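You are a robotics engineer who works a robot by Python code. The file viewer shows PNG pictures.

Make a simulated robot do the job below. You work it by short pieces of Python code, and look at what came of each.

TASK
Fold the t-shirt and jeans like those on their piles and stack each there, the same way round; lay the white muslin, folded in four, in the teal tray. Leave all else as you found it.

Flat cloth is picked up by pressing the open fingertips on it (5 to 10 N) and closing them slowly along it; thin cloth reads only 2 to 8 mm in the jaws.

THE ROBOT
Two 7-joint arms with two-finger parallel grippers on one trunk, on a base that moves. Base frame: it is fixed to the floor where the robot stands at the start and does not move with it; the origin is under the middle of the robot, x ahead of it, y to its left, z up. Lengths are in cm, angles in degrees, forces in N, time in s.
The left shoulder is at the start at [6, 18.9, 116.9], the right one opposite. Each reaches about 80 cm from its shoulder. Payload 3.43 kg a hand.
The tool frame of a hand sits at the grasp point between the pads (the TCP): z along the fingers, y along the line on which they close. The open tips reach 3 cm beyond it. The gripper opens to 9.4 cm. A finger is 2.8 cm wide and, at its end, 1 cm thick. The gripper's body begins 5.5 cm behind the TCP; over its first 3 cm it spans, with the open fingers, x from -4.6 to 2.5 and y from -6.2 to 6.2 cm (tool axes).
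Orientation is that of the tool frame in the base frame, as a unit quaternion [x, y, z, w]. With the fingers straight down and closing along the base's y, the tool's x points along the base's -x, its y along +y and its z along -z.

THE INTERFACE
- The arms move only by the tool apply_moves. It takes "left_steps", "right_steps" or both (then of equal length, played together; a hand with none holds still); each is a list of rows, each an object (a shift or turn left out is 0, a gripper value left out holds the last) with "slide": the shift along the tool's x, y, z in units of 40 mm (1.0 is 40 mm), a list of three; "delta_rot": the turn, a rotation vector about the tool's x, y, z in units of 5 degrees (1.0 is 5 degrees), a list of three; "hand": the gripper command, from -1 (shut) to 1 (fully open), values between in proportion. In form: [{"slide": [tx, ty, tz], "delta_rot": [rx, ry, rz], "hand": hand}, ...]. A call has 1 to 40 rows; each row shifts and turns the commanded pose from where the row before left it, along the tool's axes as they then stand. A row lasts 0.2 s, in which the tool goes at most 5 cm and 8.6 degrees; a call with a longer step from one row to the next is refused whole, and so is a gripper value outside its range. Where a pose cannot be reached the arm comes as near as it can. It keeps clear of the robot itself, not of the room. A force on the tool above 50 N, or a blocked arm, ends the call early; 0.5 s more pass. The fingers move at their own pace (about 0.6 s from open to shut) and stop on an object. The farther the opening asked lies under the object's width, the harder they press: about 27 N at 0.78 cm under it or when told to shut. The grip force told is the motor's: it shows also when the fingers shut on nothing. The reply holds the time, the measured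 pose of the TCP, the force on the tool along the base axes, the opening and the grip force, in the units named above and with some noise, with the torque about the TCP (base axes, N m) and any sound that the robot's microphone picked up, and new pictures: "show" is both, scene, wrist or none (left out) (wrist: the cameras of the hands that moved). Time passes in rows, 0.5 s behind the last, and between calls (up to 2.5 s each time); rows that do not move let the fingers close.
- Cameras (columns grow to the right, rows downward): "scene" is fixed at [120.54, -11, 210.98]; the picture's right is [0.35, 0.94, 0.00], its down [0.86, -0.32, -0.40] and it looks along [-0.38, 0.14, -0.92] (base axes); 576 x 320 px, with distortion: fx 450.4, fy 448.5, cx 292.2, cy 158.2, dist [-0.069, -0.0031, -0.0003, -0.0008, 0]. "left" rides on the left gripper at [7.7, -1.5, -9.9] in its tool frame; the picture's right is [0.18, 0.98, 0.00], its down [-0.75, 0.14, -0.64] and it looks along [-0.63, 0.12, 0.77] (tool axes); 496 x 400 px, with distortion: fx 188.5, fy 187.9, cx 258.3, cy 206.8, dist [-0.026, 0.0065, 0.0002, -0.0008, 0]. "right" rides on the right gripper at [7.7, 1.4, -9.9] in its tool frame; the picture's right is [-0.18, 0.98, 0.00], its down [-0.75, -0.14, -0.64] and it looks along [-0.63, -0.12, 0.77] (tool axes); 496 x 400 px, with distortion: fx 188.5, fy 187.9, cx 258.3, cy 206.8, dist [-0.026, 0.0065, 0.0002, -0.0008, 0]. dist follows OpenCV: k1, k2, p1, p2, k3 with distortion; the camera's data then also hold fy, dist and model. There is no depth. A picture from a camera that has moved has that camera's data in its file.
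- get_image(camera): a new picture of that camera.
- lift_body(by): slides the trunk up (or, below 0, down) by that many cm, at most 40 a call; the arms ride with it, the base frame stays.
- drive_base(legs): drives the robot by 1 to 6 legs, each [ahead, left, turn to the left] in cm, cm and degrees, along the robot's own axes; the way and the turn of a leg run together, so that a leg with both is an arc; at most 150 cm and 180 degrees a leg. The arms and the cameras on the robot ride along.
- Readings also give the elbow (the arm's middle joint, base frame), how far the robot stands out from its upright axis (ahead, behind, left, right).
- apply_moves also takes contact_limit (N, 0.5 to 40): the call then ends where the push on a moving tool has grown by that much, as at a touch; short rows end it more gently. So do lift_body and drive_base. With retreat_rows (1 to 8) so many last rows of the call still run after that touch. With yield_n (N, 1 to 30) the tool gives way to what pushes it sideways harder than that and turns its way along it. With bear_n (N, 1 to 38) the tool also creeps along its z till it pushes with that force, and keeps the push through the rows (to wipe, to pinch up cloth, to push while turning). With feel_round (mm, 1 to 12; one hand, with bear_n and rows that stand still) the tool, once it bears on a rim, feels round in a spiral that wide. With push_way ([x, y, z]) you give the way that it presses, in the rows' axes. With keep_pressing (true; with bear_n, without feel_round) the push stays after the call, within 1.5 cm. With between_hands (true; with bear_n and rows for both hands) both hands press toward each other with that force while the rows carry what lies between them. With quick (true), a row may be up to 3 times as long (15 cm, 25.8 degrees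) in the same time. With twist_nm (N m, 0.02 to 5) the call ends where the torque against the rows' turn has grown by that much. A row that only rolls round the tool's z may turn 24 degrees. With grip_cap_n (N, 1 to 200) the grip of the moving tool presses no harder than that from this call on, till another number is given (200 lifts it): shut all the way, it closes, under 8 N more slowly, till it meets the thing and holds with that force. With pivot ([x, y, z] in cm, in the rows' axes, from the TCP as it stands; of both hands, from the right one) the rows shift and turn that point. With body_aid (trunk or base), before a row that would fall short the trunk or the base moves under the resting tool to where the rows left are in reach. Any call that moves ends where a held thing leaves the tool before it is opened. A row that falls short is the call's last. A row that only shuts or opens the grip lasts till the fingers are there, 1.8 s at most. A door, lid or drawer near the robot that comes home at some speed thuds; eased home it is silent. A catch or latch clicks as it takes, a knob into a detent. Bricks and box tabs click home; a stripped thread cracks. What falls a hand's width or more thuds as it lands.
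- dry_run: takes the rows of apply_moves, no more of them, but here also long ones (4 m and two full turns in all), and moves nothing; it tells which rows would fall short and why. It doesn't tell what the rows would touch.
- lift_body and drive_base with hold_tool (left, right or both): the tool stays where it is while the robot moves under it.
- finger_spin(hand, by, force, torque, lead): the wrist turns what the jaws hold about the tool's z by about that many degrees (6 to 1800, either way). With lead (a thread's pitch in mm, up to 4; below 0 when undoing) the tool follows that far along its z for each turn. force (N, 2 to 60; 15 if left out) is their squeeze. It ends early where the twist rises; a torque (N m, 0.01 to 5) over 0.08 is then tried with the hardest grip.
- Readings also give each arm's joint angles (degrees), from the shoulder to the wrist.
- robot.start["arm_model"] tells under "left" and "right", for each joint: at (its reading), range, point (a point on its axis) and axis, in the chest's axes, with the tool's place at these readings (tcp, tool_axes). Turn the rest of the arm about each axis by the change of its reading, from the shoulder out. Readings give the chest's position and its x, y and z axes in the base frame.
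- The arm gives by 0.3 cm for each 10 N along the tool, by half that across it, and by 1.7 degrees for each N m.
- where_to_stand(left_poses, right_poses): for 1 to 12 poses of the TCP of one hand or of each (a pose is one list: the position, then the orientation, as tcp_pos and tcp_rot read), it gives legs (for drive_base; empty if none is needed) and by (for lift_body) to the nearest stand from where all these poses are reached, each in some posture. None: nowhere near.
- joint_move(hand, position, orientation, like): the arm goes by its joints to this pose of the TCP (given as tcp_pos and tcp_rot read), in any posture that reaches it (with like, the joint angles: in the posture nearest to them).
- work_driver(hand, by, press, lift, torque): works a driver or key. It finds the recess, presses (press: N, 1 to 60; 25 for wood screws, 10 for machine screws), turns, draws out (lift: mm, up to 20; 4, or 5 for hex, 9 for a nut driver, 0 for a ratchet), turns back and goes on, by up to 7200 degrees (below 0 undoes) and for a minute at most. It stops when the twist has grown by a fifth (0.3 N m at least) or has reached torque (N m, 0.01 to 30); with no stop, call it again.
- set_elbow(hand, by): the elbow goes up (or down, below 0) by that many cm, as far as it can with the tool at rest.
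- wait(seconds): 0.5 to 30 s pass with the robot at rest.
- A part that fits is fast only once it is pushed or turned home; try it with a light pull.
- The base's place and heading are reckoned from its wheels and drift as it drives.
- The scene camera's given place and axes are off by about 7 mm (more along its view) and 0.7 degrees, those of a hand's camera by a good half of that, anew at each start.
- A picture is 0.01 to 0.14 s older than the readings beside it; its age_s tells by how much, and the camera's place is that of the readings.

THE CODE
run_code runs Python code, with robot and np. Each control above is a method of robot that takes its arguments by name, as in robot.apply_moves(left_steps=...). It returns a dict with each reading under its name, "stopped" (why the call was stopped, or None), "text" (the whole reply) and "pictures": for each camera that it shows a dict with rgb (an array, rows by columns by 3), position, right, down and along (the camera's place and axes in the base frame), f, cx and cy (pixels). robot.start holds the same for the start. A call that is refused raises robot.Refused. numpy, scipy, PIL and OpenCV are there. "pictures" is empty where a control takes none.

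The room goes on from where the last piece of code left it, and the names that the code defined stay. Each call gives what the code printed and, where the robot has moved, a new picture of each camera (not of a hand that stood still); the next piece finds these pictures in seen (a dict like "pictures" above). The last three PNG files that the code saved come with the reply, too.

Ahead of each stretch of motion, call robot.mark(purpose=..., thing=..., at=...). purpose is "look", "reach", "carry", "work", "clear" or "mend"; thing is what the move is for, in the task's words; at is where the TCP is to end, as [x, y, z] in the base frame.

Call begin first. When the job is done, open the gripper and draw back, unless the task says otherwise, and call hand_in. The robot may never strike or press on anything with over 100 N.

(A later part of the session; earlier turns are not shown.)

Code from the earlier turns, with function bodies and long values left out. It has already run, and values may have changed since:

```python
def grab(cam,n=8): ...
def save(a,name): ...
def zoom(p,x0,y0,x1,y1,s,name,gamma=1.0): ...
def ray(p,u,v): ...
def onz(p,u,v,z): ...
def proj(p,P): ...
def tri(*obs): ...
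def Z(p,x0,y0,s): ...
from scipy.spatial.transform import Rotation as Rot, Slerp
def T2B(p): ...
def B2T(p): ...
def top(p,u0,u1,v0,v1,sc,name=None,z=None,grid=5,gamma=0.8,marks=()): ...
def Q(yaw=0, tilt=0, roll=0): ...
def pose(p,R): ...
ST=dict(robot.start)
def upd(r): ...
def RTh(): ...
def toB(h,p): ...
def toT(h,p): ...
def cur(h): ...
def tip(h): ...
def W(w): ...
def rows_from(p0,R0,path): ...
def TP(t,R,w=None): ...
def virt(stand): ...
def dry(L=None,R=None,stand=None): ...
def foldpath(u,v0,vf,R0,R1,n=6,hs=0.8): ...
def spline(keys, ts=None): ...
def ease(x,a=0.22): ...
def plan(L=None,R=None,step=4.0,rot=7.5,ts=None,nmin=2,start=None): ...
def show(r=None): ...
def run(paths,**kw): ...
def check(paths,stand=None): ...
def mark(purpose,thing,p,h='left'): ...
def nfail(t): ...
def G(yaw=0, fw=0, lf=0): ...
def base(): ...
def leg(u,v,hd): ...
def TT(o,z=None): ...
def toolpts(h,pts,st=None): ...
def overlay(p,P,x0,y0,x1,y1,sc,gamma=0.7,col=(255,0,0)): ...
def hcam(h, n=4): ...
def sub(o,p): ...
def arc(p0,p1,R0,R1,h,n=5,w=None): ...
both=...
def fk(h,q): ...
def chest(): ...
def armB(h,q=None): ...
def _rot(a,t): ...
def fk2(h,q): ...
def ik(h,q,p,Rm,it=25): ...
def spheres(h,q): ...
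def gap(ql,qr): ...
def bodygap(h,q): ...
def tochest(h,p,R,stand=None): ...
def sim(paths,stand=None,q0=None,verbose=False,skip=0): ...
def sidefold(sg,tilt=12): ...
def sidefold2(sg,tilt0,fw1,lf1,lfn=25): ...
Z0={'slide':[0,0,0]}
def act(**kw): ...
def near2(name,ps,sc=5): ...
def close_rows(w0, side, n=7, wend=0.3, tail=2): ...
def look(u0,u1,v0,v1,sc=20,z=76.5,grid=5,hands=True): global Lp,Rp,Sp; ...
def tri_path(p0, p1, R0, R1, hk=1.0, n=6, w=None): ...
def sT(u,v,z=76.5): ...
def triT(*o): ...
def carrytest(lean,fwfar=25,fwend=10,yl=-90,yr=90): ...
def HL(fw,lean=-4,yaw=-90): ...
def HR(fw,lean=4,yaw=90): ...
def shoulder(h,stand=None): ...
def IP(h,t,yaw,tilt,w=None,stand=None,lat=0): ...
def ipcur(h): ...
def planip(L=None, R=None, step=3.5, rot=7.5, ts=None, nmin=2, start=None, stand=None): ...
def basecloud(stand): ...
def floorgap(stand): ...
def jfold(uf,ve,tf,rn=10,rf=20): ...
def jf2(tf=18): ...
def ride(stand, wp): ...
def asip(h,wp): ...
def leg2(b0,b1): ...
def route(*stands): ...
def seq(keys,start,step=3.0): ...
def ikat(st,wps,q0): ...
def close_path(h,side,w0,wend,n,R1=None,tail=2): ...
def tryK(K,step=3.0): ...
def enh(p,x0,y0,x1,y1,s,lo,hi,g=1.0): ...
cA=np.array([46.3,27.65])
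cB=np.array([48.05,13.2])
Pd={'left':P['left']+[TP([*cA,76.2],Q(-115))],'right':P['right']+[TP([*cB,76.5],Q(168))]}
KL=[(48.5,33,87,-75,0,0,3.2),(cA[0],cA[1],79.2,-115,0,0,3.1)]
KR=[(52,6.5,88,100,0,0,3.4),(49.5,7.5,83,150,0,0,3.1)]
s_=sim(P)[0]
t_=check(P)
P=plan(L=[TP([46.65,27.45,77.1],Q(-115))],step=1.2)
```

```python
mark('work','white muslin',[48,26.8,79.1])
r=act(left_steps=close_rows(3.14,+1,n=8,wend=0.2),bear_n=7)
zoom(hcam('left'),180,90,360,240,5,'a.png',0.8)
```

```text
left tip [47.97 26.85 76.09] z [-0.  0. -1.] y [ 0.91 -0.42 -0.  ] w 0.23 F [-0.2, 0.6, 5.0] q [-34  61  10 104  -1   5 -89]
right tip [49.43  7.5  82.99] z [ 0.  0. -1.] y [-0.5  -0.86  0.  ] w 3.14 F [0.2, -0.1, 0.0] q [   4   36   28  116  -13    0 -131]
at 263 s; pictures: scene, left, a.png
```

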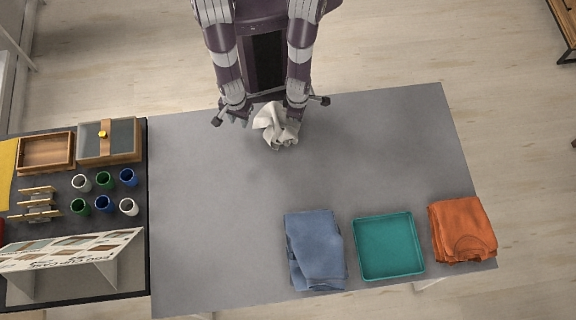

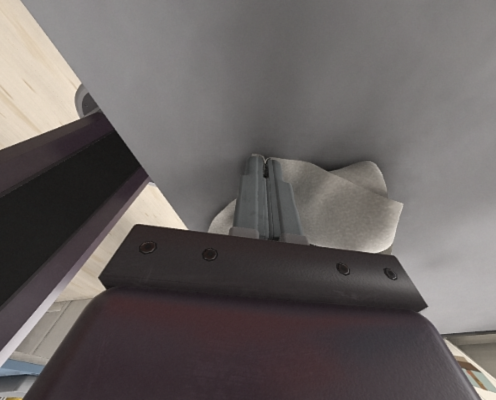

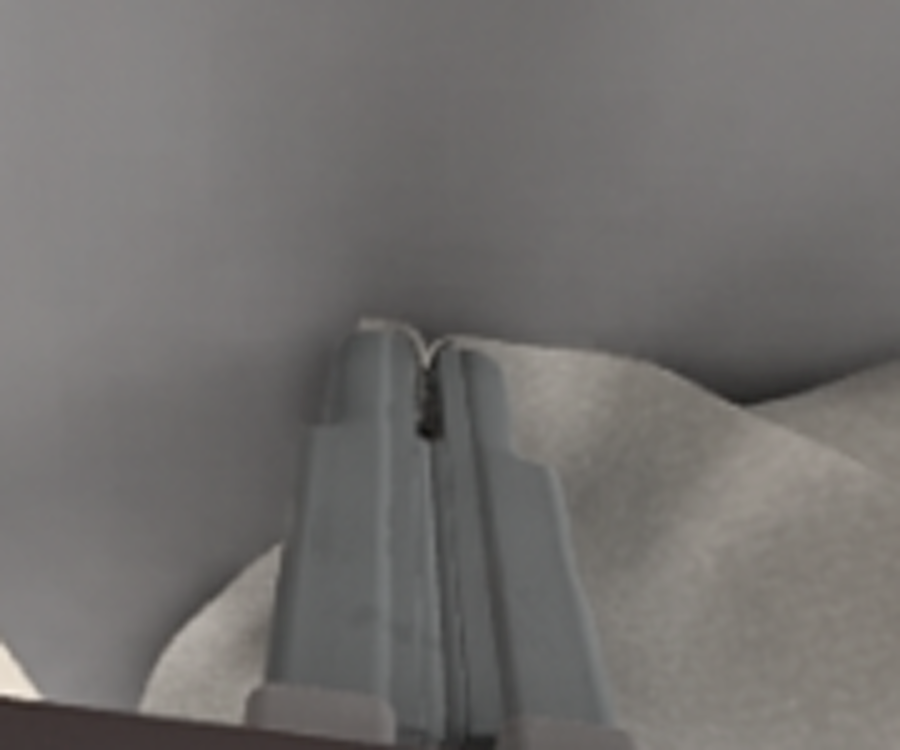

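```python
P=plan(L=[TP([48,27.3,77.3],G(-110,0,-16))],R=[TP([48.6,11,80.8],Q(162)),TP([cB[0],cB[1],79.4],Q(168))][1:],step=1.5,rot=4)
Pd={'left':P['left']+[P['left'][-1]]*2,'right':P['right']+[TP([*cB,76.5],Q(168)),TP([cB[0]+.3,cB[1]+1.6,76.5],Q(168))]}
s_=sim(Pd,verbose=True)[0]; print(s_); t_=check(Pd)
```

```text
0 7.9 [0. 0.] 14.4 [ -34.   60.   12.  103.   13.    5. -104.] [   3.   36.   29.  115.  -13.    0. -131.]
1 7.1 [0. 0.] 14.6 [ -31.   51.   28.   94.   40.    7. -132.] [   1.   35.   33.  112.  -14.   -0. -132.]
2 6.4 [0. 0.] 14.8 [ -29.   44.   42.   86.   50.   10. -143.] [  -2.   34.   37.  109.  -14.   -0. -133.]
3 5.8 [0. 0.] 15.1 [ -27.   39.   51.   80.   57.   13. -150.] [  -4.   34.   41.  105.  -15.    0. -134.]
4 5.3 [0. 0.] 15.3 [ -24.   35.   57.   76.   62.   16. -156.] [  -7.   33.   44.  103.  -16.    0. -134.]
5 5.1 [0. 0.] 15.3 [ -23.   34.   59.   75.   63.   18. -158.] [  -8.   34.   45.  102.  -16.    0. -135.]
6 5.0 [0. 0.] 15.3 [ -23.   34.   59.   75.   63.   18. -158.] [  -8.   35.   53.   93.  -16.   -0. -135.]
7 3.4 [0. 0.] 15.8 [ -23.   34.   59.   75.   63.   18. -158.] [ -11.   37.   49.   93.  -14.    0. -133.]
{'gap': 3.4, 'at': 7, 'err': [0.0, 0.0], 'body': 14.4}
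8 rows: every row is in reach
at 263 s; pictures: scene
```

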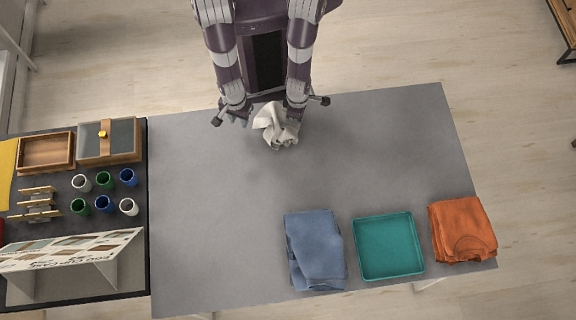

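```python
P=plan(L=[TP([48,27.6,77.3],G(-100,6,-16))],R=[TP([cB[0],cB[1],79.4],Q(168))],step=1.5,rot=4)
Pd={'left':P['left']+[P['left'][-1]]*2,'right':P['right']+[TP([*cB,76.5],Q(168)),TP([cB[0]+.3,cB[1]+1.6,76.5],Q(168))]}
s_,q=sim(Pd); print(s_,q); t_=check(Pd)
def fingers(h):
    t=tip(h); y=cur(h)[1].apply([0,1,0])*ST[h+'_width']/2; x=cur(h)[1].apply([1,0,0])*1.2
    return [(t+a*y+b*x)[:2] for a in(-1,1) for b in(-1,1)]
if 'every row' in t_ and s_['gap']>3:
    mark('reach','white muslin',[cB[0],cB[1],79.5],'right')
    r=run(P)
    Lp=hcam('left'); Rp=hcam('right'); both(Lp,Rp,'h.png')
    top(Rp,40,56,5,21,50,'a.png',z=76.6,grid=1,marks=fingers('right'),gamma=2.0)
```

```text
{'gap': 4.1, 'at': 9, 'err': [0.0, 0.0], 'body': 13.3} {'left': array([ -23.94346668,   21.04475159,   81.60201348,   61.53094187,
         67.72740994,   15.18588643, -151.55452032]), 'right': array([ -10.6961194 ,   37.06911251,   49.47863651,   93.01005457,
        -14.10098557,    0.46285381, -133.48592787])}
10 rows: every row is in reach
["left joints allow a turn about the tool's z of: [40.0, -360.0]", "right joints allow a turn about the tool's z of: [360.0, -180.0]", 'stops so far: 1']
left tip [48.08 27.57 77.13] z [ 0.1  -0.28 -0.95] y [ 0.98 -0.15  0.15] w 0.23 F [0.1, -0.6, -0.3] q [ -24   20   82   62   68   15 -152]
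right tip [48.03 13.2  79.39] z [-0.  0. -1.] y [-0.2  -0.98 -0.  ] w 3.14 F [0.3, 0.0, 0.2] q [  -8   33   45  102  -17    0 -134]
at 265 s; pictures: scene, right, left, h.png, a.png
```

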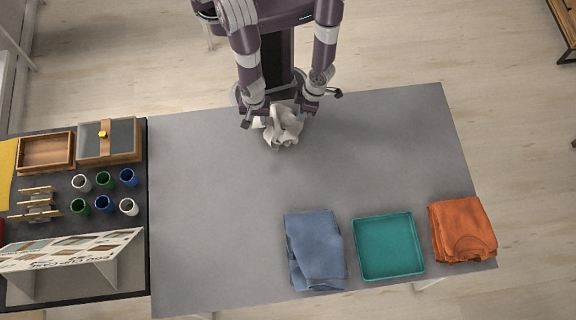

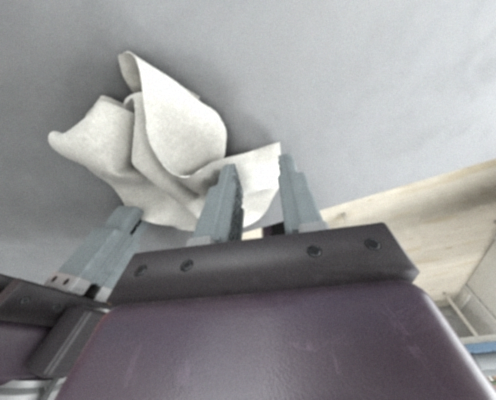

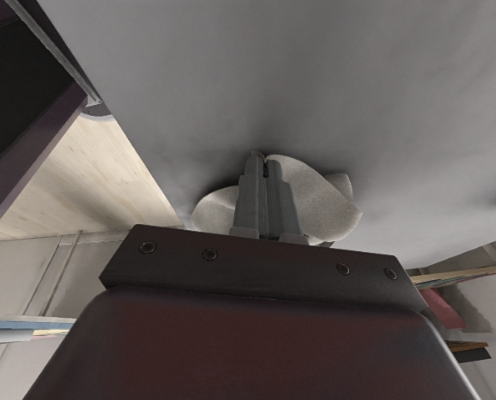

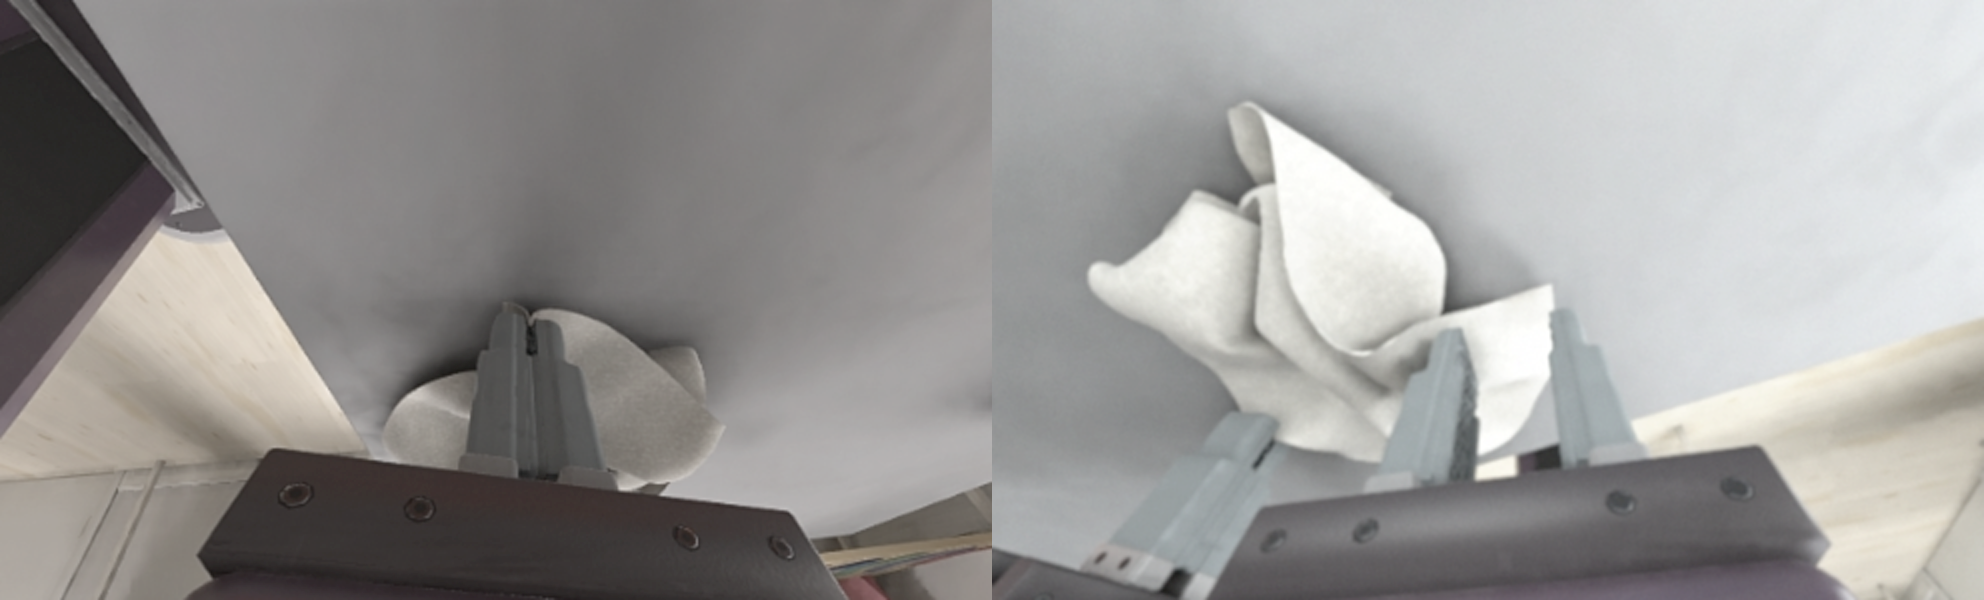

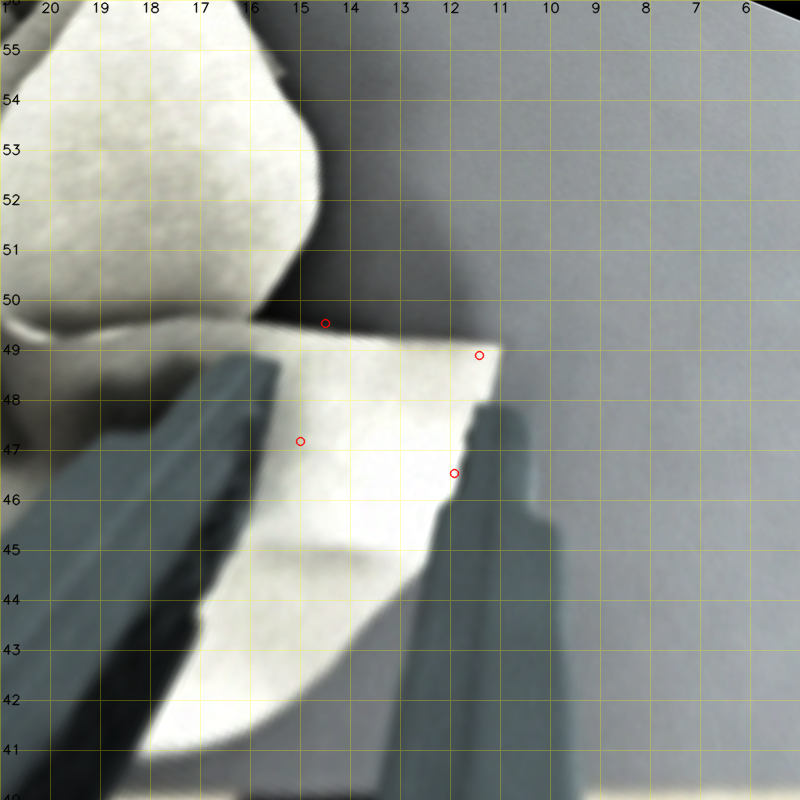

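```python
mark('reach','white muslin',[48.4,13.3,79.5],'right')
P=plan(R=[TP([48.35,13.3,77.4],Q(164))],step=1.2)
print(sim(P)[0])
r=run(P)
r=act(right_steps=[Z0]*7,bear_n=7)
zoom(hcam('right'),170,90,350,240,5,'a.png',1.6)
```

```text
{'gap': 5.6, 'at': 1, 'err': [0.0, 0.0], 'body': 13.2}
["right joints allow a turn about the tool's z of: [360.0, -190.0]", 'stops so far: 1']
left tip [48.03 27.59 77.12] z [ 0.1  -0.28 -0.95] y [ 0.98 -0.15  0.15] w 0.23 F [0.1, -0.5, 0.0] q [ -24   20   82   62   68   15 -152]
right tip [48.25 13.27 77.43] z [-0.  0. -1.] y [-0.28 -0.96 -0.  ] w 3.14 F [-0.1, -0.1, 0.2] q [  -8   36   47   98  -15   -1 -132]
left tip [47.98 27.6  77.13] z [ 0.1  -0.28 -0.95] y [ 0.98 -0.15  0.15] w 0.23 F [0.1, -0.6, -0.3] q [ -24   20   82   62   68   15 -152]
right tip [48.26 13.33 76.38] z [ 0.  0. -1.] y [-0.28 -0.96 -0.  ] w 3.14 F [0.1, -0.9, 6.2] q [  -8   36   50   94  -15   -1 -132]
at 268 s; pictures: scene, right, a.png
```

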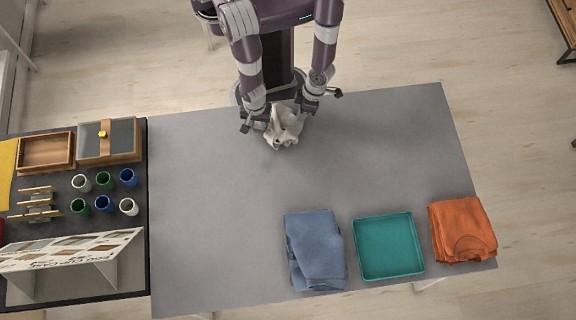

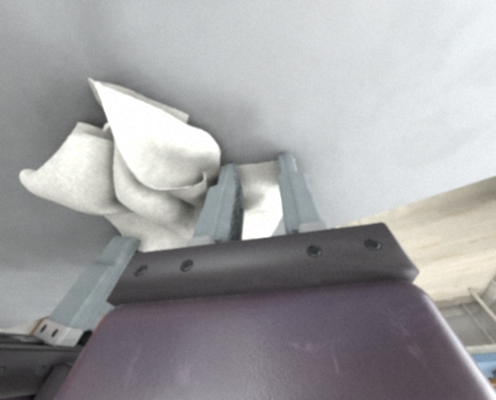

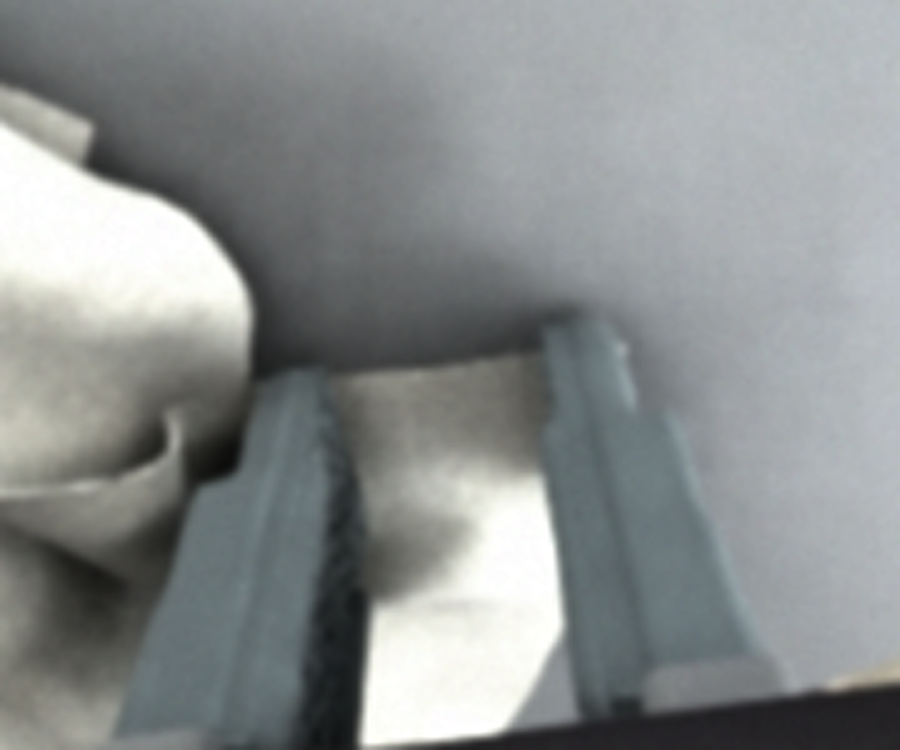

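```python
mark('work','white muslin',[48.7,14.7,79.4],'right')
rows=close_rows(3.14,-1,n=7,wend=0.2,tail=1)
r=act(right_steps=rows,bear_n=7)
zoom(hcam('right'),170,90,350,240,5,'a.png',1.6)
```

```text
left tip [48.   27.61 77.12] z [ 0.1  -0.28 -0.95] y [ 0.98 -0.15  0.15] w 0.23 F [-0.7, -0.3, 0.4] q [ -24   20   82   62   68   15 -152]
right tip [48.69 14.65 76.37] z [ 0. -0. -1.] y [-0.28 -0.96  0.  ] w 0.17 F [-0.7, -2.0, 8.1] q [ -10   37   49   93  -13    1 -131]
at 270 s; pictures: scene, right, a.png
```

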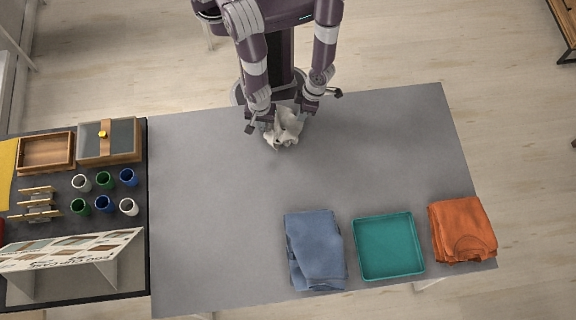

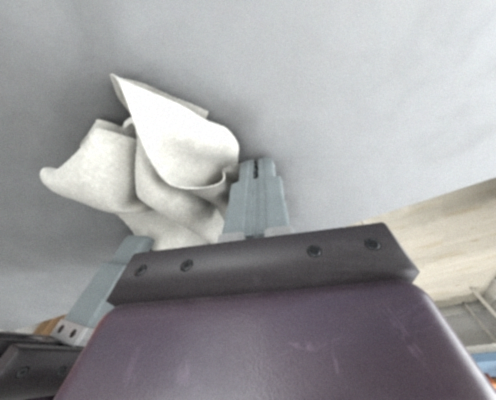

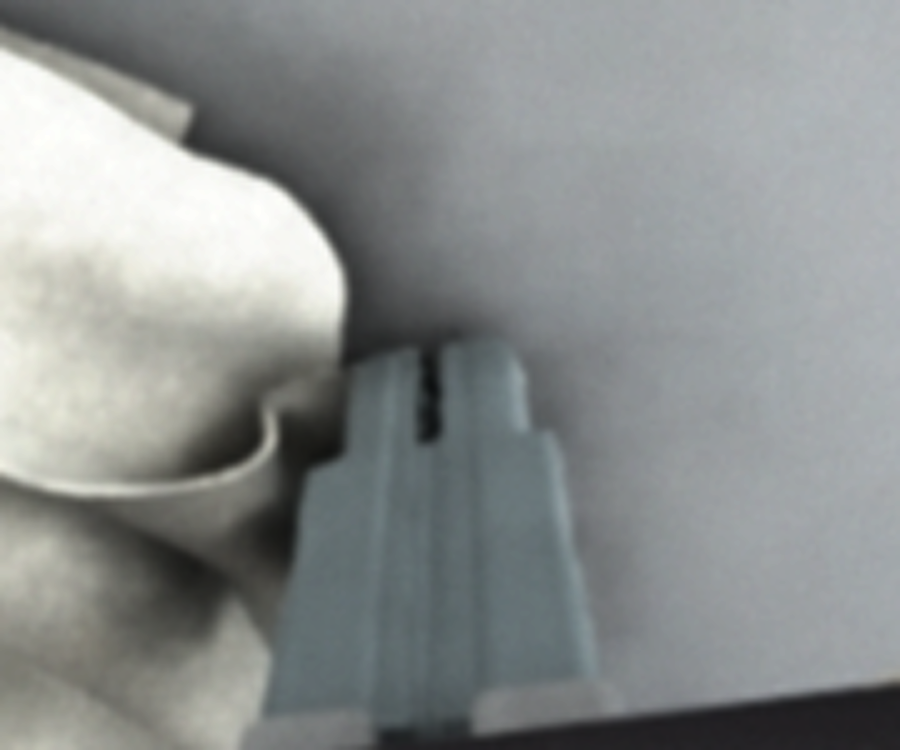

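```python
print(ipcur('left'),ipcur('right'))
KL=[(48,28.2,79,-98,10,-10),(50,31.5,86,-88,6,-3),(53.5,34,96,-80,2,0),(56,35.2,104,-75,0,0)]
KR=[(49,14.2,78.6,160,0,0),(52.5,12.8,86,130,0,0),(58,14,96,112,0,0),(61.4,15,104.3,105,0,0)]
P=planip(L=KL,R=KR,step=2.6,rot=7)
s_=sim(P,verbose=True)[0]; print(s_); t_=check(P)
```

```text
[  47.99660112   27.60680765   77.11545701 -101.34703035   12.10724924
  -12.4273163 ] [ 4.86904644e+01  1.46460937e+01  7.63700120e+01  1.63748853e+02
  6.43460194e-02 -1.48820851e-01]
0 4.3 [0. 0.] 13.3 [ -24.   21.   81.   62.   68.   15. -151.] [ -10.   37.   48.   94.  -12.    1. -131.]
1 4.5 [0. 0.] 13.4 [ -24.   20.   78.   66.   66.   14. -148.] [ -10.   37.   46.   96.  -12.    1. -131.]
2 4.8 [0. 0.] 13.7 [ -25.   21.   72.   72.   63.   12. -144.] [  -9.   37.   41.  101.   -9.    1. -132.]
3 5.3 [0. 0.] 13.8 [ -25.   22.   66.   78.   60.   11. -139.] [  -8.   37.   37.  104.   -6.    2. -132.]
4 6.1 [0. 0.] 14.2 [ -25.   23.   59.   85.   57.    9. -134.] [  -8.   36.   35.  106.   -2.    3. -132.]
5 6.9 [0. 0.] 14.7 [ -25.   26.   51.   91.   54.    8. -130.] [  -7.   34.   34.  107.    0.    5. -130.]
6 7.8 [0. 0.] 15.2 [ -25.   29.   41.   98.   50.    7. -125.] [  -6.   33.   33.  107.   -0.    7. -124.]
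7 8.6 [0. 0.] 15.5 [ -24.   34.   30.  106.   44.    6. -118.] [  -5.   32.   32.  107.    0.   10. -120.]
8 9.3 [0. 0.] 15.9 [ -24.   41.   13.  115.   34.    6. -107.] [  -5.   30.   30.  107.    0.   13. -116.]
9 9.8 [0. 0.] 16.6 [-24.  45.  -1. 122.  17.   8. -89.] [  -5.   29.   28.  107.   -0.   16. -111.]
10 10.3 [0. 0.] 17.5 [-23.  44.  -5. 123.   6.  13. -77.] [  -4.   27.   26.  106.   -0.   20. -107.]
11 10.7 [0. 0.] 18.5 [-22.  43.  -6. 122.   2.  19. -72.] [  -4.   26.   24.  105.   -0.   25. -104.]
12 11.1 [0. 0.] 19.5 [-22.  41.  -8. 120.   1.  24. -70.] [  -4.   26.   21.  103.   -0.   30. -100.]
13 11.5 [0. 0.] 20.4 [-21.  40. -10. 119.   0.  30. -69.] [ -4.  25.  19. 101.  -0.  35. -98.]
14 11.7 [0. 0.] 21.2 [-20.  39. -11. 117.   0.  35. -68.] [ -4.  25.  17.  99.  -0.  39. -95.]
15 11.8 [0. 0.] 22.0 [-20.  38. -13. 115.   0.  40. -67.] [ -5.  24.  15.  97.  -0.  43. -93.]
16 11.9 [0. 0.] 22.7 [-19.  38. -14. 113.   0.  44. -67.] [ -5.  24.  13.  96.  -0.  47. -92.]
17 11.9 [0. 0.] 23.1 [-19.  37. -15. 111.   0.  46. -66.] [ -5.  24.  12.  94.  -0.  49. -91.]
18 11.9 [0. 0.] 23.5 [-19.  37. -15. 110.   0.  48. -66.] [ -5.  24.  12.  93.  -0.  51. -91.]
19 11.9 [0. 0.] 23.6 [-19.  37. -16. 110.   0.  49. -66.] [ -5.  24.  11.  93.  -0.  51. -91.]
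{'gap': 4.3, 'at': 0, 'err': [0.0, 0.0], 'body': 13.3}
20 rows: every row is in reach
at 270 s; pictures: scene
```

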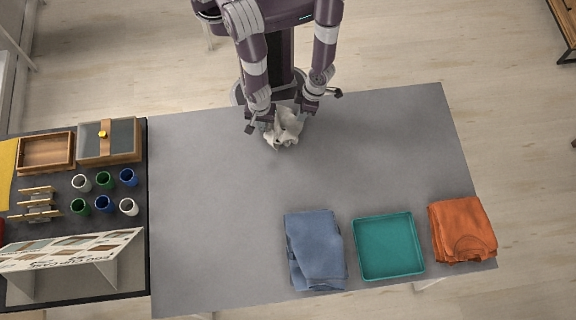

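```python
KL[-1]=(56,35.2,104,-75,6,0); KR[-1]=(61.4,15,104.3,105,6,0); KL[2]=(53.5,34,96,-80,5,0); KR[2]=(58,14,96,112,3,0)
P=planip(L=KL,R=KR,step=2.6,rot=7)
s_=sim(P)[0]; print(s_); t_=check(P)
if 'every row' in t_ and s_['gap']>3:
    mark('work','white muslin',[56,35.2,107])
    r=run(P)
    Sp=grab('scene'); Lp=hcam('left'); Rp=hcam('right'); both(Lp,Rp,'h.png'); zoom(Sp,210,60,370,200,6,'s.png',0.9)
```

```text
{'gap': 4.3, 'at': 0, 'err': [0.0, 0.0], 'body': 13.3}
20 rows: every row is in reach
["left joints allow a turn about the tool's z of: [100.0, -230.0]", "right joints allow a turn about the tool's z of: [260.0, -80.0]", 'stops so far: 1']
left tip [ 55.96  35.15 103.98] z [ 0.11 -0.02 -0.99] y [0.96 0.26 0.1 ] w 0.23 F [-0.5, -0.4, 0.3] q [-19  30 -10 115   0  39 -65]
right tip [ 61.46  15.15 104.05] z [ 0.1   0.03 -0.99] y [-0.96 -0.26 -0.1 ] w 0.17 F [-0.2, 0.2, -0.4] q [ -5  20  13  99   0  42 -91]
at 275 s; pictures: scene, right, left, h.png, s.png
```

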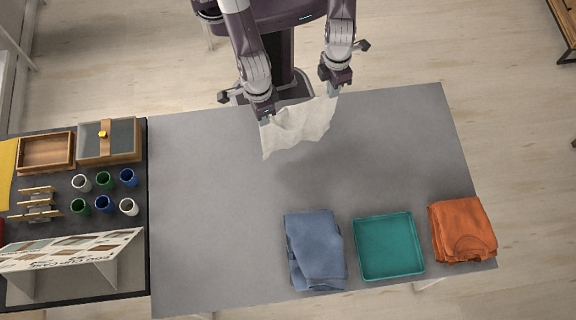

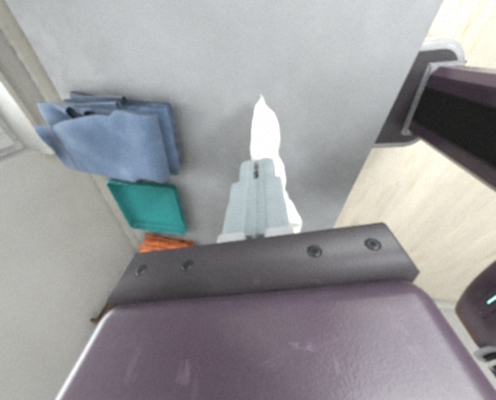

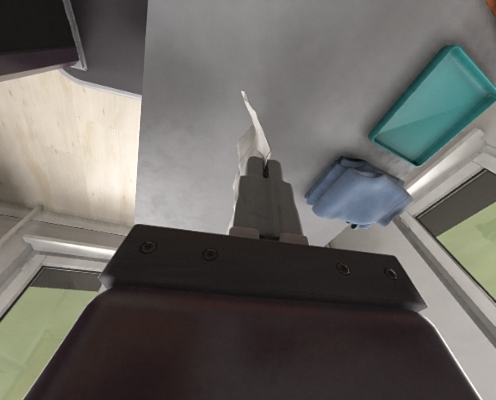

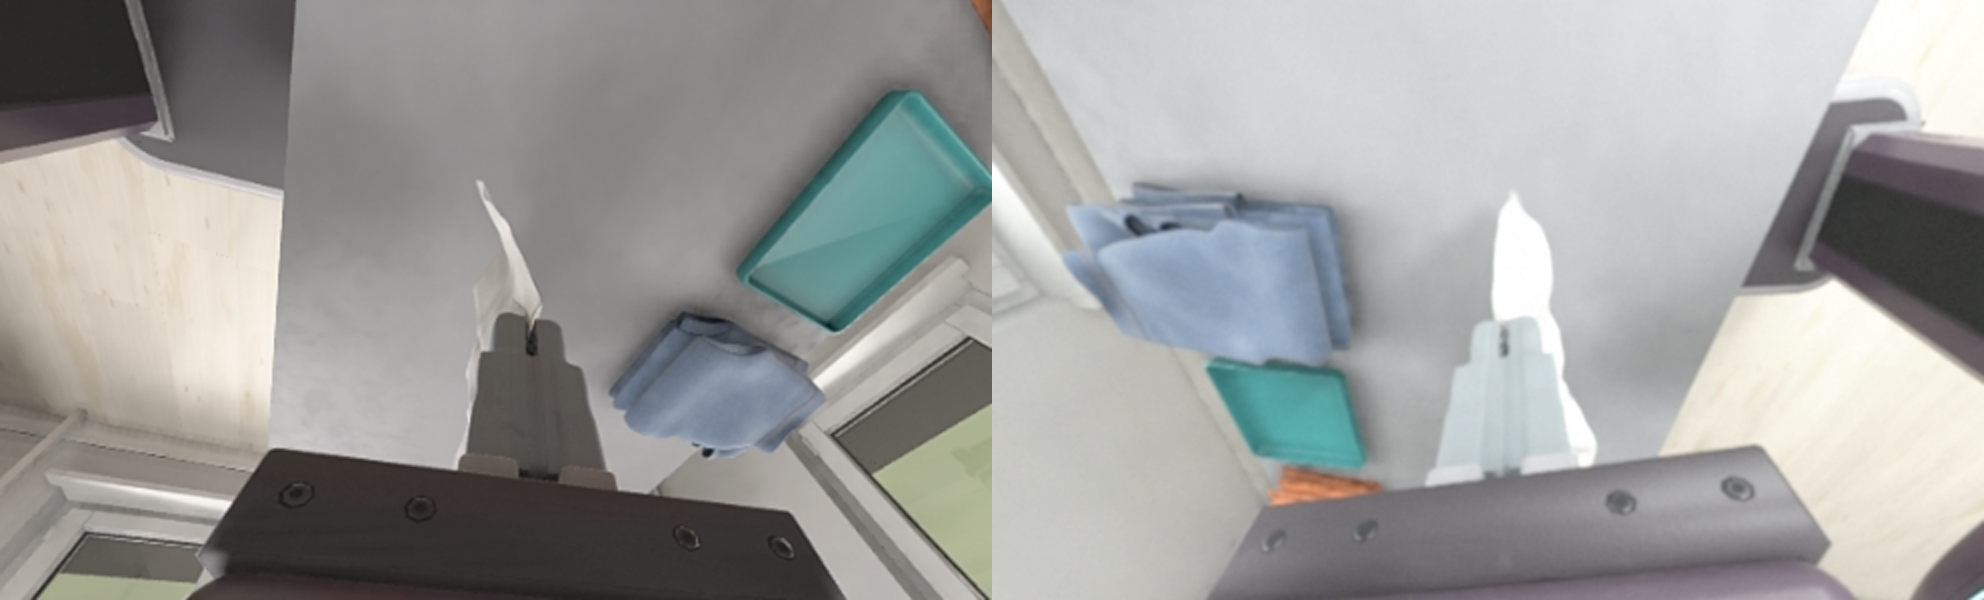

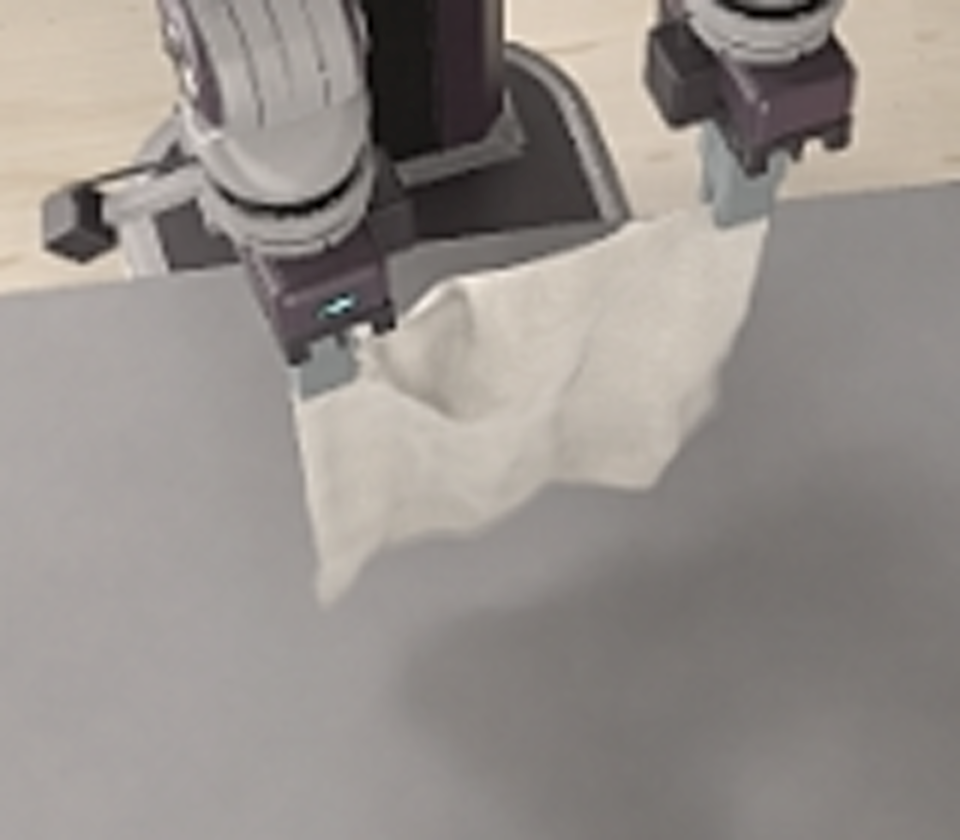

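```python
zs=Z(Sp,210,60,6)
zoom(Lp,200,70,310,240,6,'a.png',0.8); zoom(Rp,210,70,320,240,6,'b.png',1.8)
print('right low',triT((Rp,260.5,95.5),zs(322,605)))
for c in((718,405),(655,488),(690,450)): print('left low',triT((Lp,240,90),zs(*c)))
print('tips by scene',TT(zs(742,222),104),TT(zs(328,392),104), tip('left'),tip('right'))
print('side edges at the tips',TT(zs(768,220),104),TT(zs(296,400),104))
print('top edge',[TT(zs(*c),104.5).tolist() for c in((700,208),(640,220),(560,255),(470,278),(440,282),(400,320),(360,345))])
print('bottom edge',[TT(zs(*c),81).tolist() for c in((718,405),(655,488),(550,485),(470,535),(385,548),(322,605))])
```

```text
right low (array([63.5 , 14.06, 81.44]), [0.38, 0.38])
left low (array([54.74, 36.37, 82.27]), [0.51, 0.51])
left low (array([55.23, 34.06, 73.04]), [0.24, 0.24])
left low (array([55.05, 35.32, 77.57]), [0.27, 0.27])
tips by scene [56.74 35.96] [62.91 16.06] [ 55.95769114  35.15220889 103.97764136] [ 61.45935676  15.14628084 104.04556434]
side edges at the tips [56.8  37.17] [63.11 14.6 ]
top edge [[56.03, 34.09], [56.29, 31.25], [57.62, 27.33], [58.25, 23.11], [58.27, 21.73], [59.98, 19.69], [61.0, 17.75]]
bottom edge [[54.37, 37.0], [58.85, 32.8], [57.89, 27.27], [60.22, 22.63], [60.35, 18.08], [63.16, 14.4]]
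at 275 s; pictures: a.png, b.png
```

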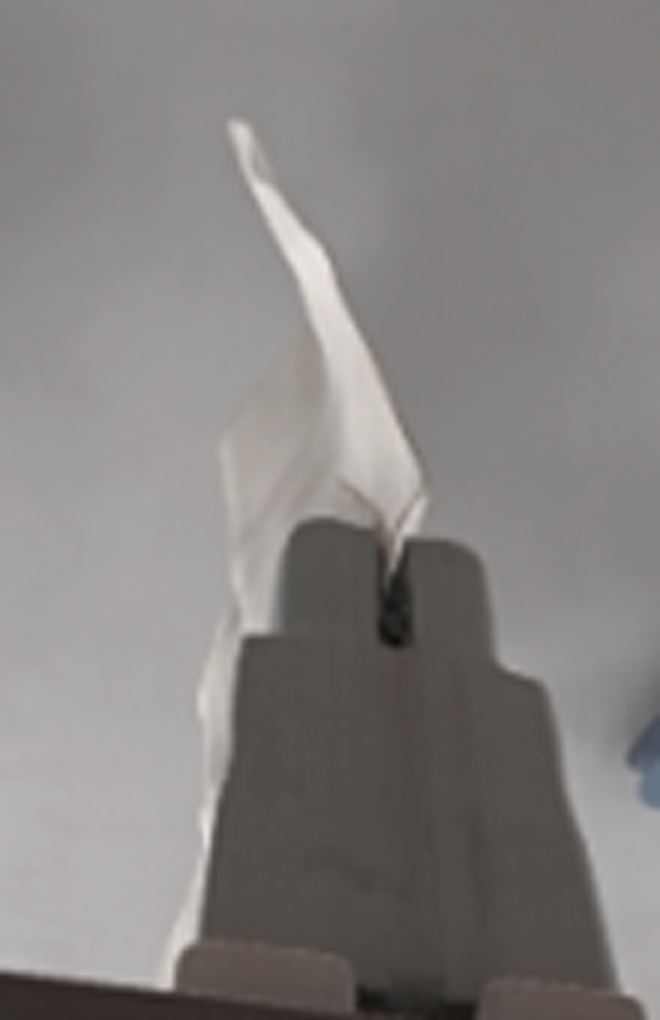

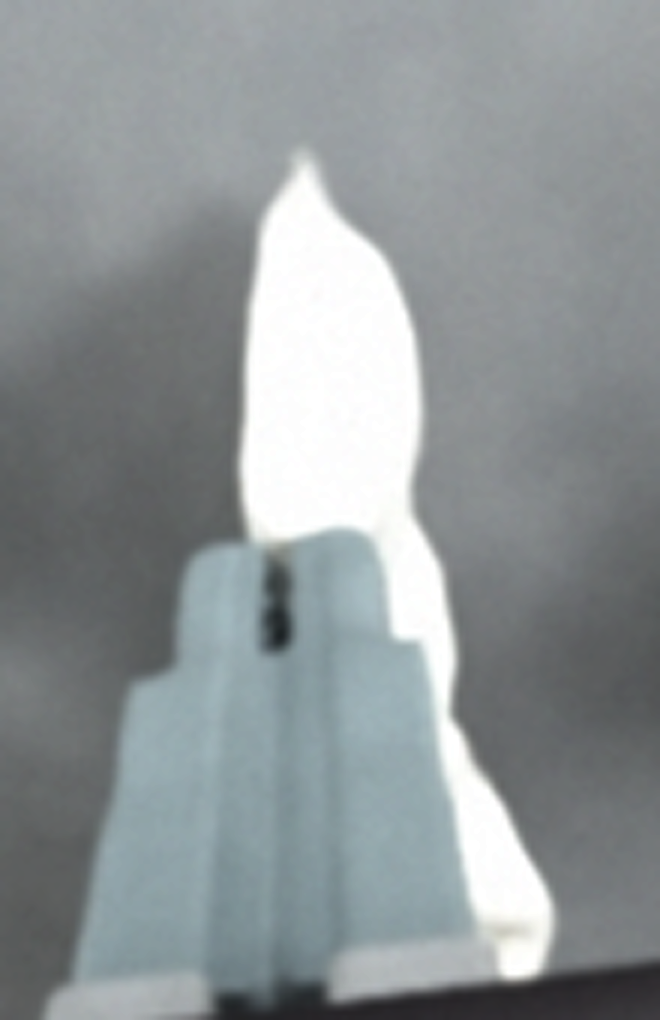

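```python
def pair(C,th,sp,z,fw=0,out=0,w=None,ipt=(0,0),stand=None):
    # both fingertips on a line through C, turned th from the v axis; fw: fingers point that far along d; out: wrists lean outward
    a=np.radians(th); e=np.array([-np.sin(a),np.cos(a),0]); Rz=Rot.from_euler('z',th,degrees=True); C=np.array([C[0],C[1],z],float); res=[]
    for h,sg,it in(('left',1,ipt[0]),('right',-1,ipt[1])):
        t=C+sg*e*sp/2+(np.array([0,0,DZR]) if h=='right' else 0); R=Rz*G(-90*sg,fw,-sg*out)
        if it:
            dd=t-shoulder(h,stand); b=np.arctan2(dd[1],dd[0]); R=Rot.from_rotvec(it*np.array([np.sin(b),-np.cos(b),0]),degrees=True)*R
        res.append(TP(t,R,w))
    return res
DZR=0.3
qn={'left':np.array([-30,55,5,110,0,10,-70.]),'right':np.array([30,55,5,110,0,10,70.])}
def test(L,R,stand=None,q0=None):
    s_,q=sim({'left':[L]*3,'right':[R]*3},stand=stand,q0=q0,skip=2); return s_['gap'],s_['err'],s_['body']
print(ST['left_joint angles'],ST['right_joint angles'])
st0=(15,30,0,0)
for x in(38,46):
  for th in(0,15,25,35,45,60):
    print(x,th,[ (sp,o,test(*pair((15+x,30),th,sp,76.3,out=o),stand=st0)[0]) for sp,o in((10.5,0),(10.5,5),(11.2,0),(11.2,4),(10,8))])
```

```text
[-19.1, 30.3, -10.2, 114.7, -0.2, 38.9, -65.4] [-4.7, 19.9, 12.7, 99.3, 0.1, 42.1, -90.8]
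38 0 [(10.5, 0, 1.4), (10.5, 5, 3.2), (11.2, 0, 2.1), (11.2, 4, 3.6), (10, 8, 3.9)]
38 15 [(10.5, 0, 1.6), (10.5, 5, 3.4), (11.2, 0, 2.3), (11.2, 4, 3.7), (10, 8, 4.0)]
38 25 [(10.5, 0, 1.7), (10.5, 5, 3.5), (11.2, 0, 2.4), (11.2, 4, 3.9), (10, 8, 4.2)]
38 35 [(10.5, 0, 1.4), (10.5, 5, 3.7), (11.2, 0, 1.9), (11.2, 4, 4.0), (10, 8, 4.3)]
38 45 [(10.5, 0, 0.6), (10.5, 5, 3.4), (11.2, 0, 1.0), (11.2, 4, 3.2), (10, 8, 4.4)]
38 60 [(10.5, 0, -0.8), (10.5, 5, 1.2), (11.2, 0, -0.4), (11.2, 4, 1.1), (10, 8, 2.1)]
46 0 [(10.5, 0, 1.4), (10.5, 5, 3.2), (11.2, 0, 2.1), (11.2, 4, 3.6), (10, 8, 3.9)]
46 15 [(10.5, 0, 1.6), (10.5, 5, 3.4), (11.2, 0, 2.3), (11.2, 4, 3.8), (10, 8, 4.0)]
46 25 [(10.5, 0, 1.7), (10.5, 5, 3.5), (11.2, 0, 2.4), (11.2, 4, 3.9), (10, 8, 4.2)]
46 35 [(10.5, 0, 1.8), (10.5, 5, 3.6), (11.2, 0, 2.5), (11.2, 4, 4.0), (10, 8, 4.3)]
46 45 [(10.5, 0, 1.9), (10.5, 5, 3.7), (11.2, 0, 2.6), (11.2, 4, 4.1), (10, 8, 4.3)]
46 60 [(10.5, 0, 1.7), (10.5, 5, 3.8), (11.2, 0, 2.1), (11.2, 4, 3.7), (10, 8, 4.4)]
at 275 s; pictures: none, as the robot has not moved
```

```python
TH1=50; a=np.radians(TH1); D=np.array([np.cos(a),np.sin(a)]); E=np.array([-np.sin(a),np.cos(a)]); C1=np.array([60.5,33.])
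def keys(lst): 
    ps=[pair(*x[:4],**(x[4] if len(x)>4 else {})) for x in lst]; return [p[0] for p in ps],[p[1] for p in ps]
lay=[((55,23.5),36,22.4,102,dict(ipt=(4,6))),(C1-12*D,TH1,23.2,99.3,dict(ipt=(2,5))),(C1-6*D,TH1,23.2,95.5,dict(ipt=(0,8))),(C1+3*D,TH1,23.2,89,dict(ipt=(0,16))),(C1+11*D,TH1,23.2,84,dict(ipt=(0,26)))]
KL,KR=keys(lay)
P=plan(L=KL,R=KR,step=2.0,rot=6)
fold=[(C1+6.5*D,TH1,23.2,85,dict(ipt=(0,16))),(C1+2*D,TH1,23.2,81.5,dict(ipt=(0,7))),(C1-2.5*D,TH1,23.2,76.5,dict(ipt=(0,0)))]
KL2,KR2=keys(fold)
P2=plan(L=KL2,R=KR2,step=2,start={h:P[h][-1] for h in P})
PP={h:P[h]+P2[h] for h in P}
print(sim(PP,verbose=True)[0]); check(P); check(PP)
```

```text
0 12.2 [0. 0.] 22.2 [-19.  31. -10. 115.  -0.  39. -65.] [ -5.  20.  13.  99.   0.  42. -91.]
1 12.2 [0. 0.] 22.0 [-19.  30. -10. 115.  -0.  39. -65.] [ -5.  20.  13.  99.   0.  42. -91.]
2 12.3 [0. 0.] 21.7 [-19.  30. -10. 116.  -0.  38. -64.] [ -5.  20.  13.  99.   0.  42. -92.]
3 12.3 [0. 0.] 21.3 [-20.  29. -10. 116.  -0.  38. -62.] [ -5.  20.  13.  99.   0.  42. -94.]
4 12.4 [0. 0.] 20.7 [-20.  29. -10. 118.  -0.  38. -60.] [ -4.  20.  13.  99.   0.  42. -95.]
5 12.6 [0. 0.] 20.1 [-21.  28.  -9. 119.  -0.  37. -58.] [ -4.  20.  13.  99.   0.  42. -97.]
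6 12.7 [0. 0.] 19.3 [-21.  27.  -9. 120.  -0.  36. -55.] [  -4.   20.   13.   99.    0.   41. -100.]
7 12.9 [0. 0.] 18.5 [-22.  26.  -9. 122.  -0.  35. -51.] [  -4.   21.   13.   99.    0.   41. -102.]
8 13.1 [0. 0.] 17.6 [-23.  25.  -8. 124.  -0.  34. -48.] [  -4.   21.   13.   99.   -0.   40. -105.]
9 13.4 [0. 0.] 16.7 [-24.  24.  -8. 126.  -0.  33. -44.] [  -4.   21.   14.  100.   -0.   40. -108.]
10 13.6 [0. 0.] 15.8 [-25.  24.  -7. 127.   0.  32. -40.] [  -4.   21.   14.  100.   -0.   39. -111.]
11 13.9 [0. 0.] 15.0 [-26.  23.  -7. 129.   0.  31. -37.] [  -4.   22.   14.   99.   -0.   39. -114.]
12 14.2 [0. 0.] 13.6 [-27.  22.  -6. 131.  -0.  30. -32.] [  -4.   22.   14.   99.   -0.   39. -116.]
13 14.2 [0. 0.] 12.1 [-28.  21.  -5. 133.  -0.  28. -28.] [  -5.   23.   15.   99.    0.   38. -119.]
14 14.1 [0. 0.] 10.8 [-29.  21.  -5. 134.  -0.  27. -24.] [  -5.   24.   15.   98.   -0.   38. -121.]
15 13.9 [0. 0.] 10.0 [-30.  22.  -4. 135.   0.  25. -21.] [  -6.   25.   15.   98.   -0.   37. -123.]
16 13.5 [0. 0.] 10.0 [-30.  23.  -3. 135.   0.  24. -20.] [  -7.   26.   15.   97.   -0.   36. -123.]
17 13.4 [0. 0.] 10.9 [-28.  24.  -3. 134.   0.  24. -22.] [  -8.   28.   15.   96.    0.   35. -123.]
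18 13.2 [0. 0.] 12.2 [-25.  27.  -3. 132.   0.  23. -25.] [  -9.   30.   15.   94.    0.   34. -122.]
19 13.2 [0. 0.] 13.7 [-22.  29.  -3. 130.   0.  23. -28.] [ -10.   33.   15.   91.   -0.   34. -121.]
20 13.2 [0. 0.] 14.9 [-20.  31.  -2. 128.   0.  23. -30.] [ -10.   36.   15.   88.   -0.   34. -120.]
21 13.2 [0. 0.] 15.9 [-18.  33.  -2. 126.   0.  23. -32.] [ -11.   38.   15.   86.    0.   32. -119.]
22 13.2 [0. 0.] 16.9 [-16.  36.  -2. 124.   0.  22. -34.] [ -12.   40.   15.   84.    0.   31. -119.]
23 13.2 [0. 0.] 17.8 [-14.  38.  -2. 123.   0.  21. -36.] [ -13.   42.   15.   82.    0.   30. -118.]
24 13.2 [0. 0.] 18.8 [-13.  40.  -2. 121.   0.  21. -37.] [ -13.   45.   14.   80.    0.   28. -117.]
25 13.2 [0. 0.] 19.8 [-11.  42.  -2. 119.   0.  21. -39.] [ -14.   47.   14.   78.    0.   27. -117.]
26 13.2 [0. 0.] 20.8 [ -9.  44.  -2. 116.   0.  21. -40.] [ -14.   50.   14.   75.    0.   26. -116.]
27 13.2 [0. 0.] 21.8 [ -8.  47.  -2. 114.   0.  21. -42.] [ -15.   52.   13.   73.   -0.   26. -115.]
28 13.2 [0. 0.] 22.8 [ -7.  49.  -2. 112.   0.  22. -43.] [ -16.   55.   13.   70.    0.   24. -115.]
29 13.3 [0. 0.] 23.9 [ -5.  51.  -2. 109.   0.  22. -45.] [ -16.   57.   13.   68.    0.   23. -114.]
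30 13.2 [0. 0.] 24.8 [ -4.  53.  -2. 107.   0.  23. -46.] [ -17.   60.   12.   66.    0.   21. -114.]
31 13.1 [0. 0.] 25.5 [ -3.  55.  -3. 104.   0.  23. -47.] [ -17.   62.   12.   63.    0.   21. -113.]
32 13.1 [0. 0.] 26.0 [ -2.  57.  -3. 102.   0.  24. -48.] [ -17.   64.   11.   61.    0.   20. -113.]
33 13.0 [0. 0.] 26.4 [ -1.  58.  -3. 101.   0.  25. -48.] [ -18.   65.   11.   60.    0.   19. -113.]
34 13.0 [0. 0.] 26.7 [ -1.  59.  -4.  99.   0.  25. -49.] [ -18.   67.   11.   58.   -0.   19. -112.]
35 12.9 [0. 0.] 27.0 [ -1.  60.  -4.  98.   0.  25. -49.] [ -18.   68.   10.   57.   -0.   19. -112.]
36 12.9 [0. 0.] 27.1 [ -0.  60.  -4.  98.   0.  26. -49.] [ -18.   68.   10.   57.   -0.   19. -112.]
37 12.9 [0. 0.] 27.1 [ -0.  60.  -4.  98.   0.  26. -50.] [ -18.   68.   10.   57.   -0.   19. -112.]
38 12.9 [0. 0.] 27.0 [ -1.  60.  -4.  98.   0.  25. -49.] [ -18.   68.   10.   57.   -0.   19. -112.]
39 13.1 [0. 0.] 26.5 [ -1.  58.  -3. 100.   0.  25. -48.] [ -18.   67.   10.   58.    0.   21. -113.]
40 13.2 [0. 0.] 25.6 [ -3.  56.  -3. 103.   0.  23. -47.] [ -17.   66.   10.   59.    0.   24. -113.]
41 13.1 [0. 0.] 24.7 [ -4.  55.  -2. 106.   0.  21. -46.] [ -17.   65.   10.   60.    0.   27. -113.]
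42 13.2 [0. 0.] 23.5 [ -6.  54.  -1. 108.   0.  19. -44.] [ -16.   64.   10.   61.   -0.   30. -114.]
43 13.4 [0. 0.] 22.5 [ -7.  55.   0. 109.   0.  16. -43.] [ -16.   65.   10.   61.    0.   32. -115.]
44 13.6 [0. 0.] 21.6 [ -9.  56.   1. 110.   0.  13. -41.] [ -15.   66.   10.   61.    0.   34. -115.]
45 13.6 [0. 0.] 20.9 [-10.  57.   2. 110.   0.  11. -40.] [ -14.   68.   10.   60.   -0.   35. -116.]
46 13.4 [0. 0.] 20.2 [-11.  58.   3. 111.   0.   8. -39.] [ -14.   69.   10.   60.    0.   36. -116.]
47 13.1 [0. 0.] 19.7 [-13.  60.   4. 111.   1.   6. -38.] [ -13.   70.   11.   60.    0.   36. -117.]
48 12.8 [0. 0.] 19.4 [-14.  61.   5. 110.   1.   4. -37.] [ -13.   71.   11.   59.   -0.   37. -118.]
49 12.5 [0. 0.] 19.3 [-15.  62.   5. 110.   1.   3. -36.] [ -12.   72.   11.   59.   -0.   37. -118.]
50 12.4 [0. 0.] 19.3 [-15.  62.   5. 110.   1.   3. -36.] [ -12.   73.   11.   59.   -0.   38. -118.]
{'gap': 12.2, 'at': 0, 'err': [0.0, 0.0], 'body': 10.0}
38 rows: every row is in reach
51 rows: every row is in reach
at 275 s; pictures: scene
```

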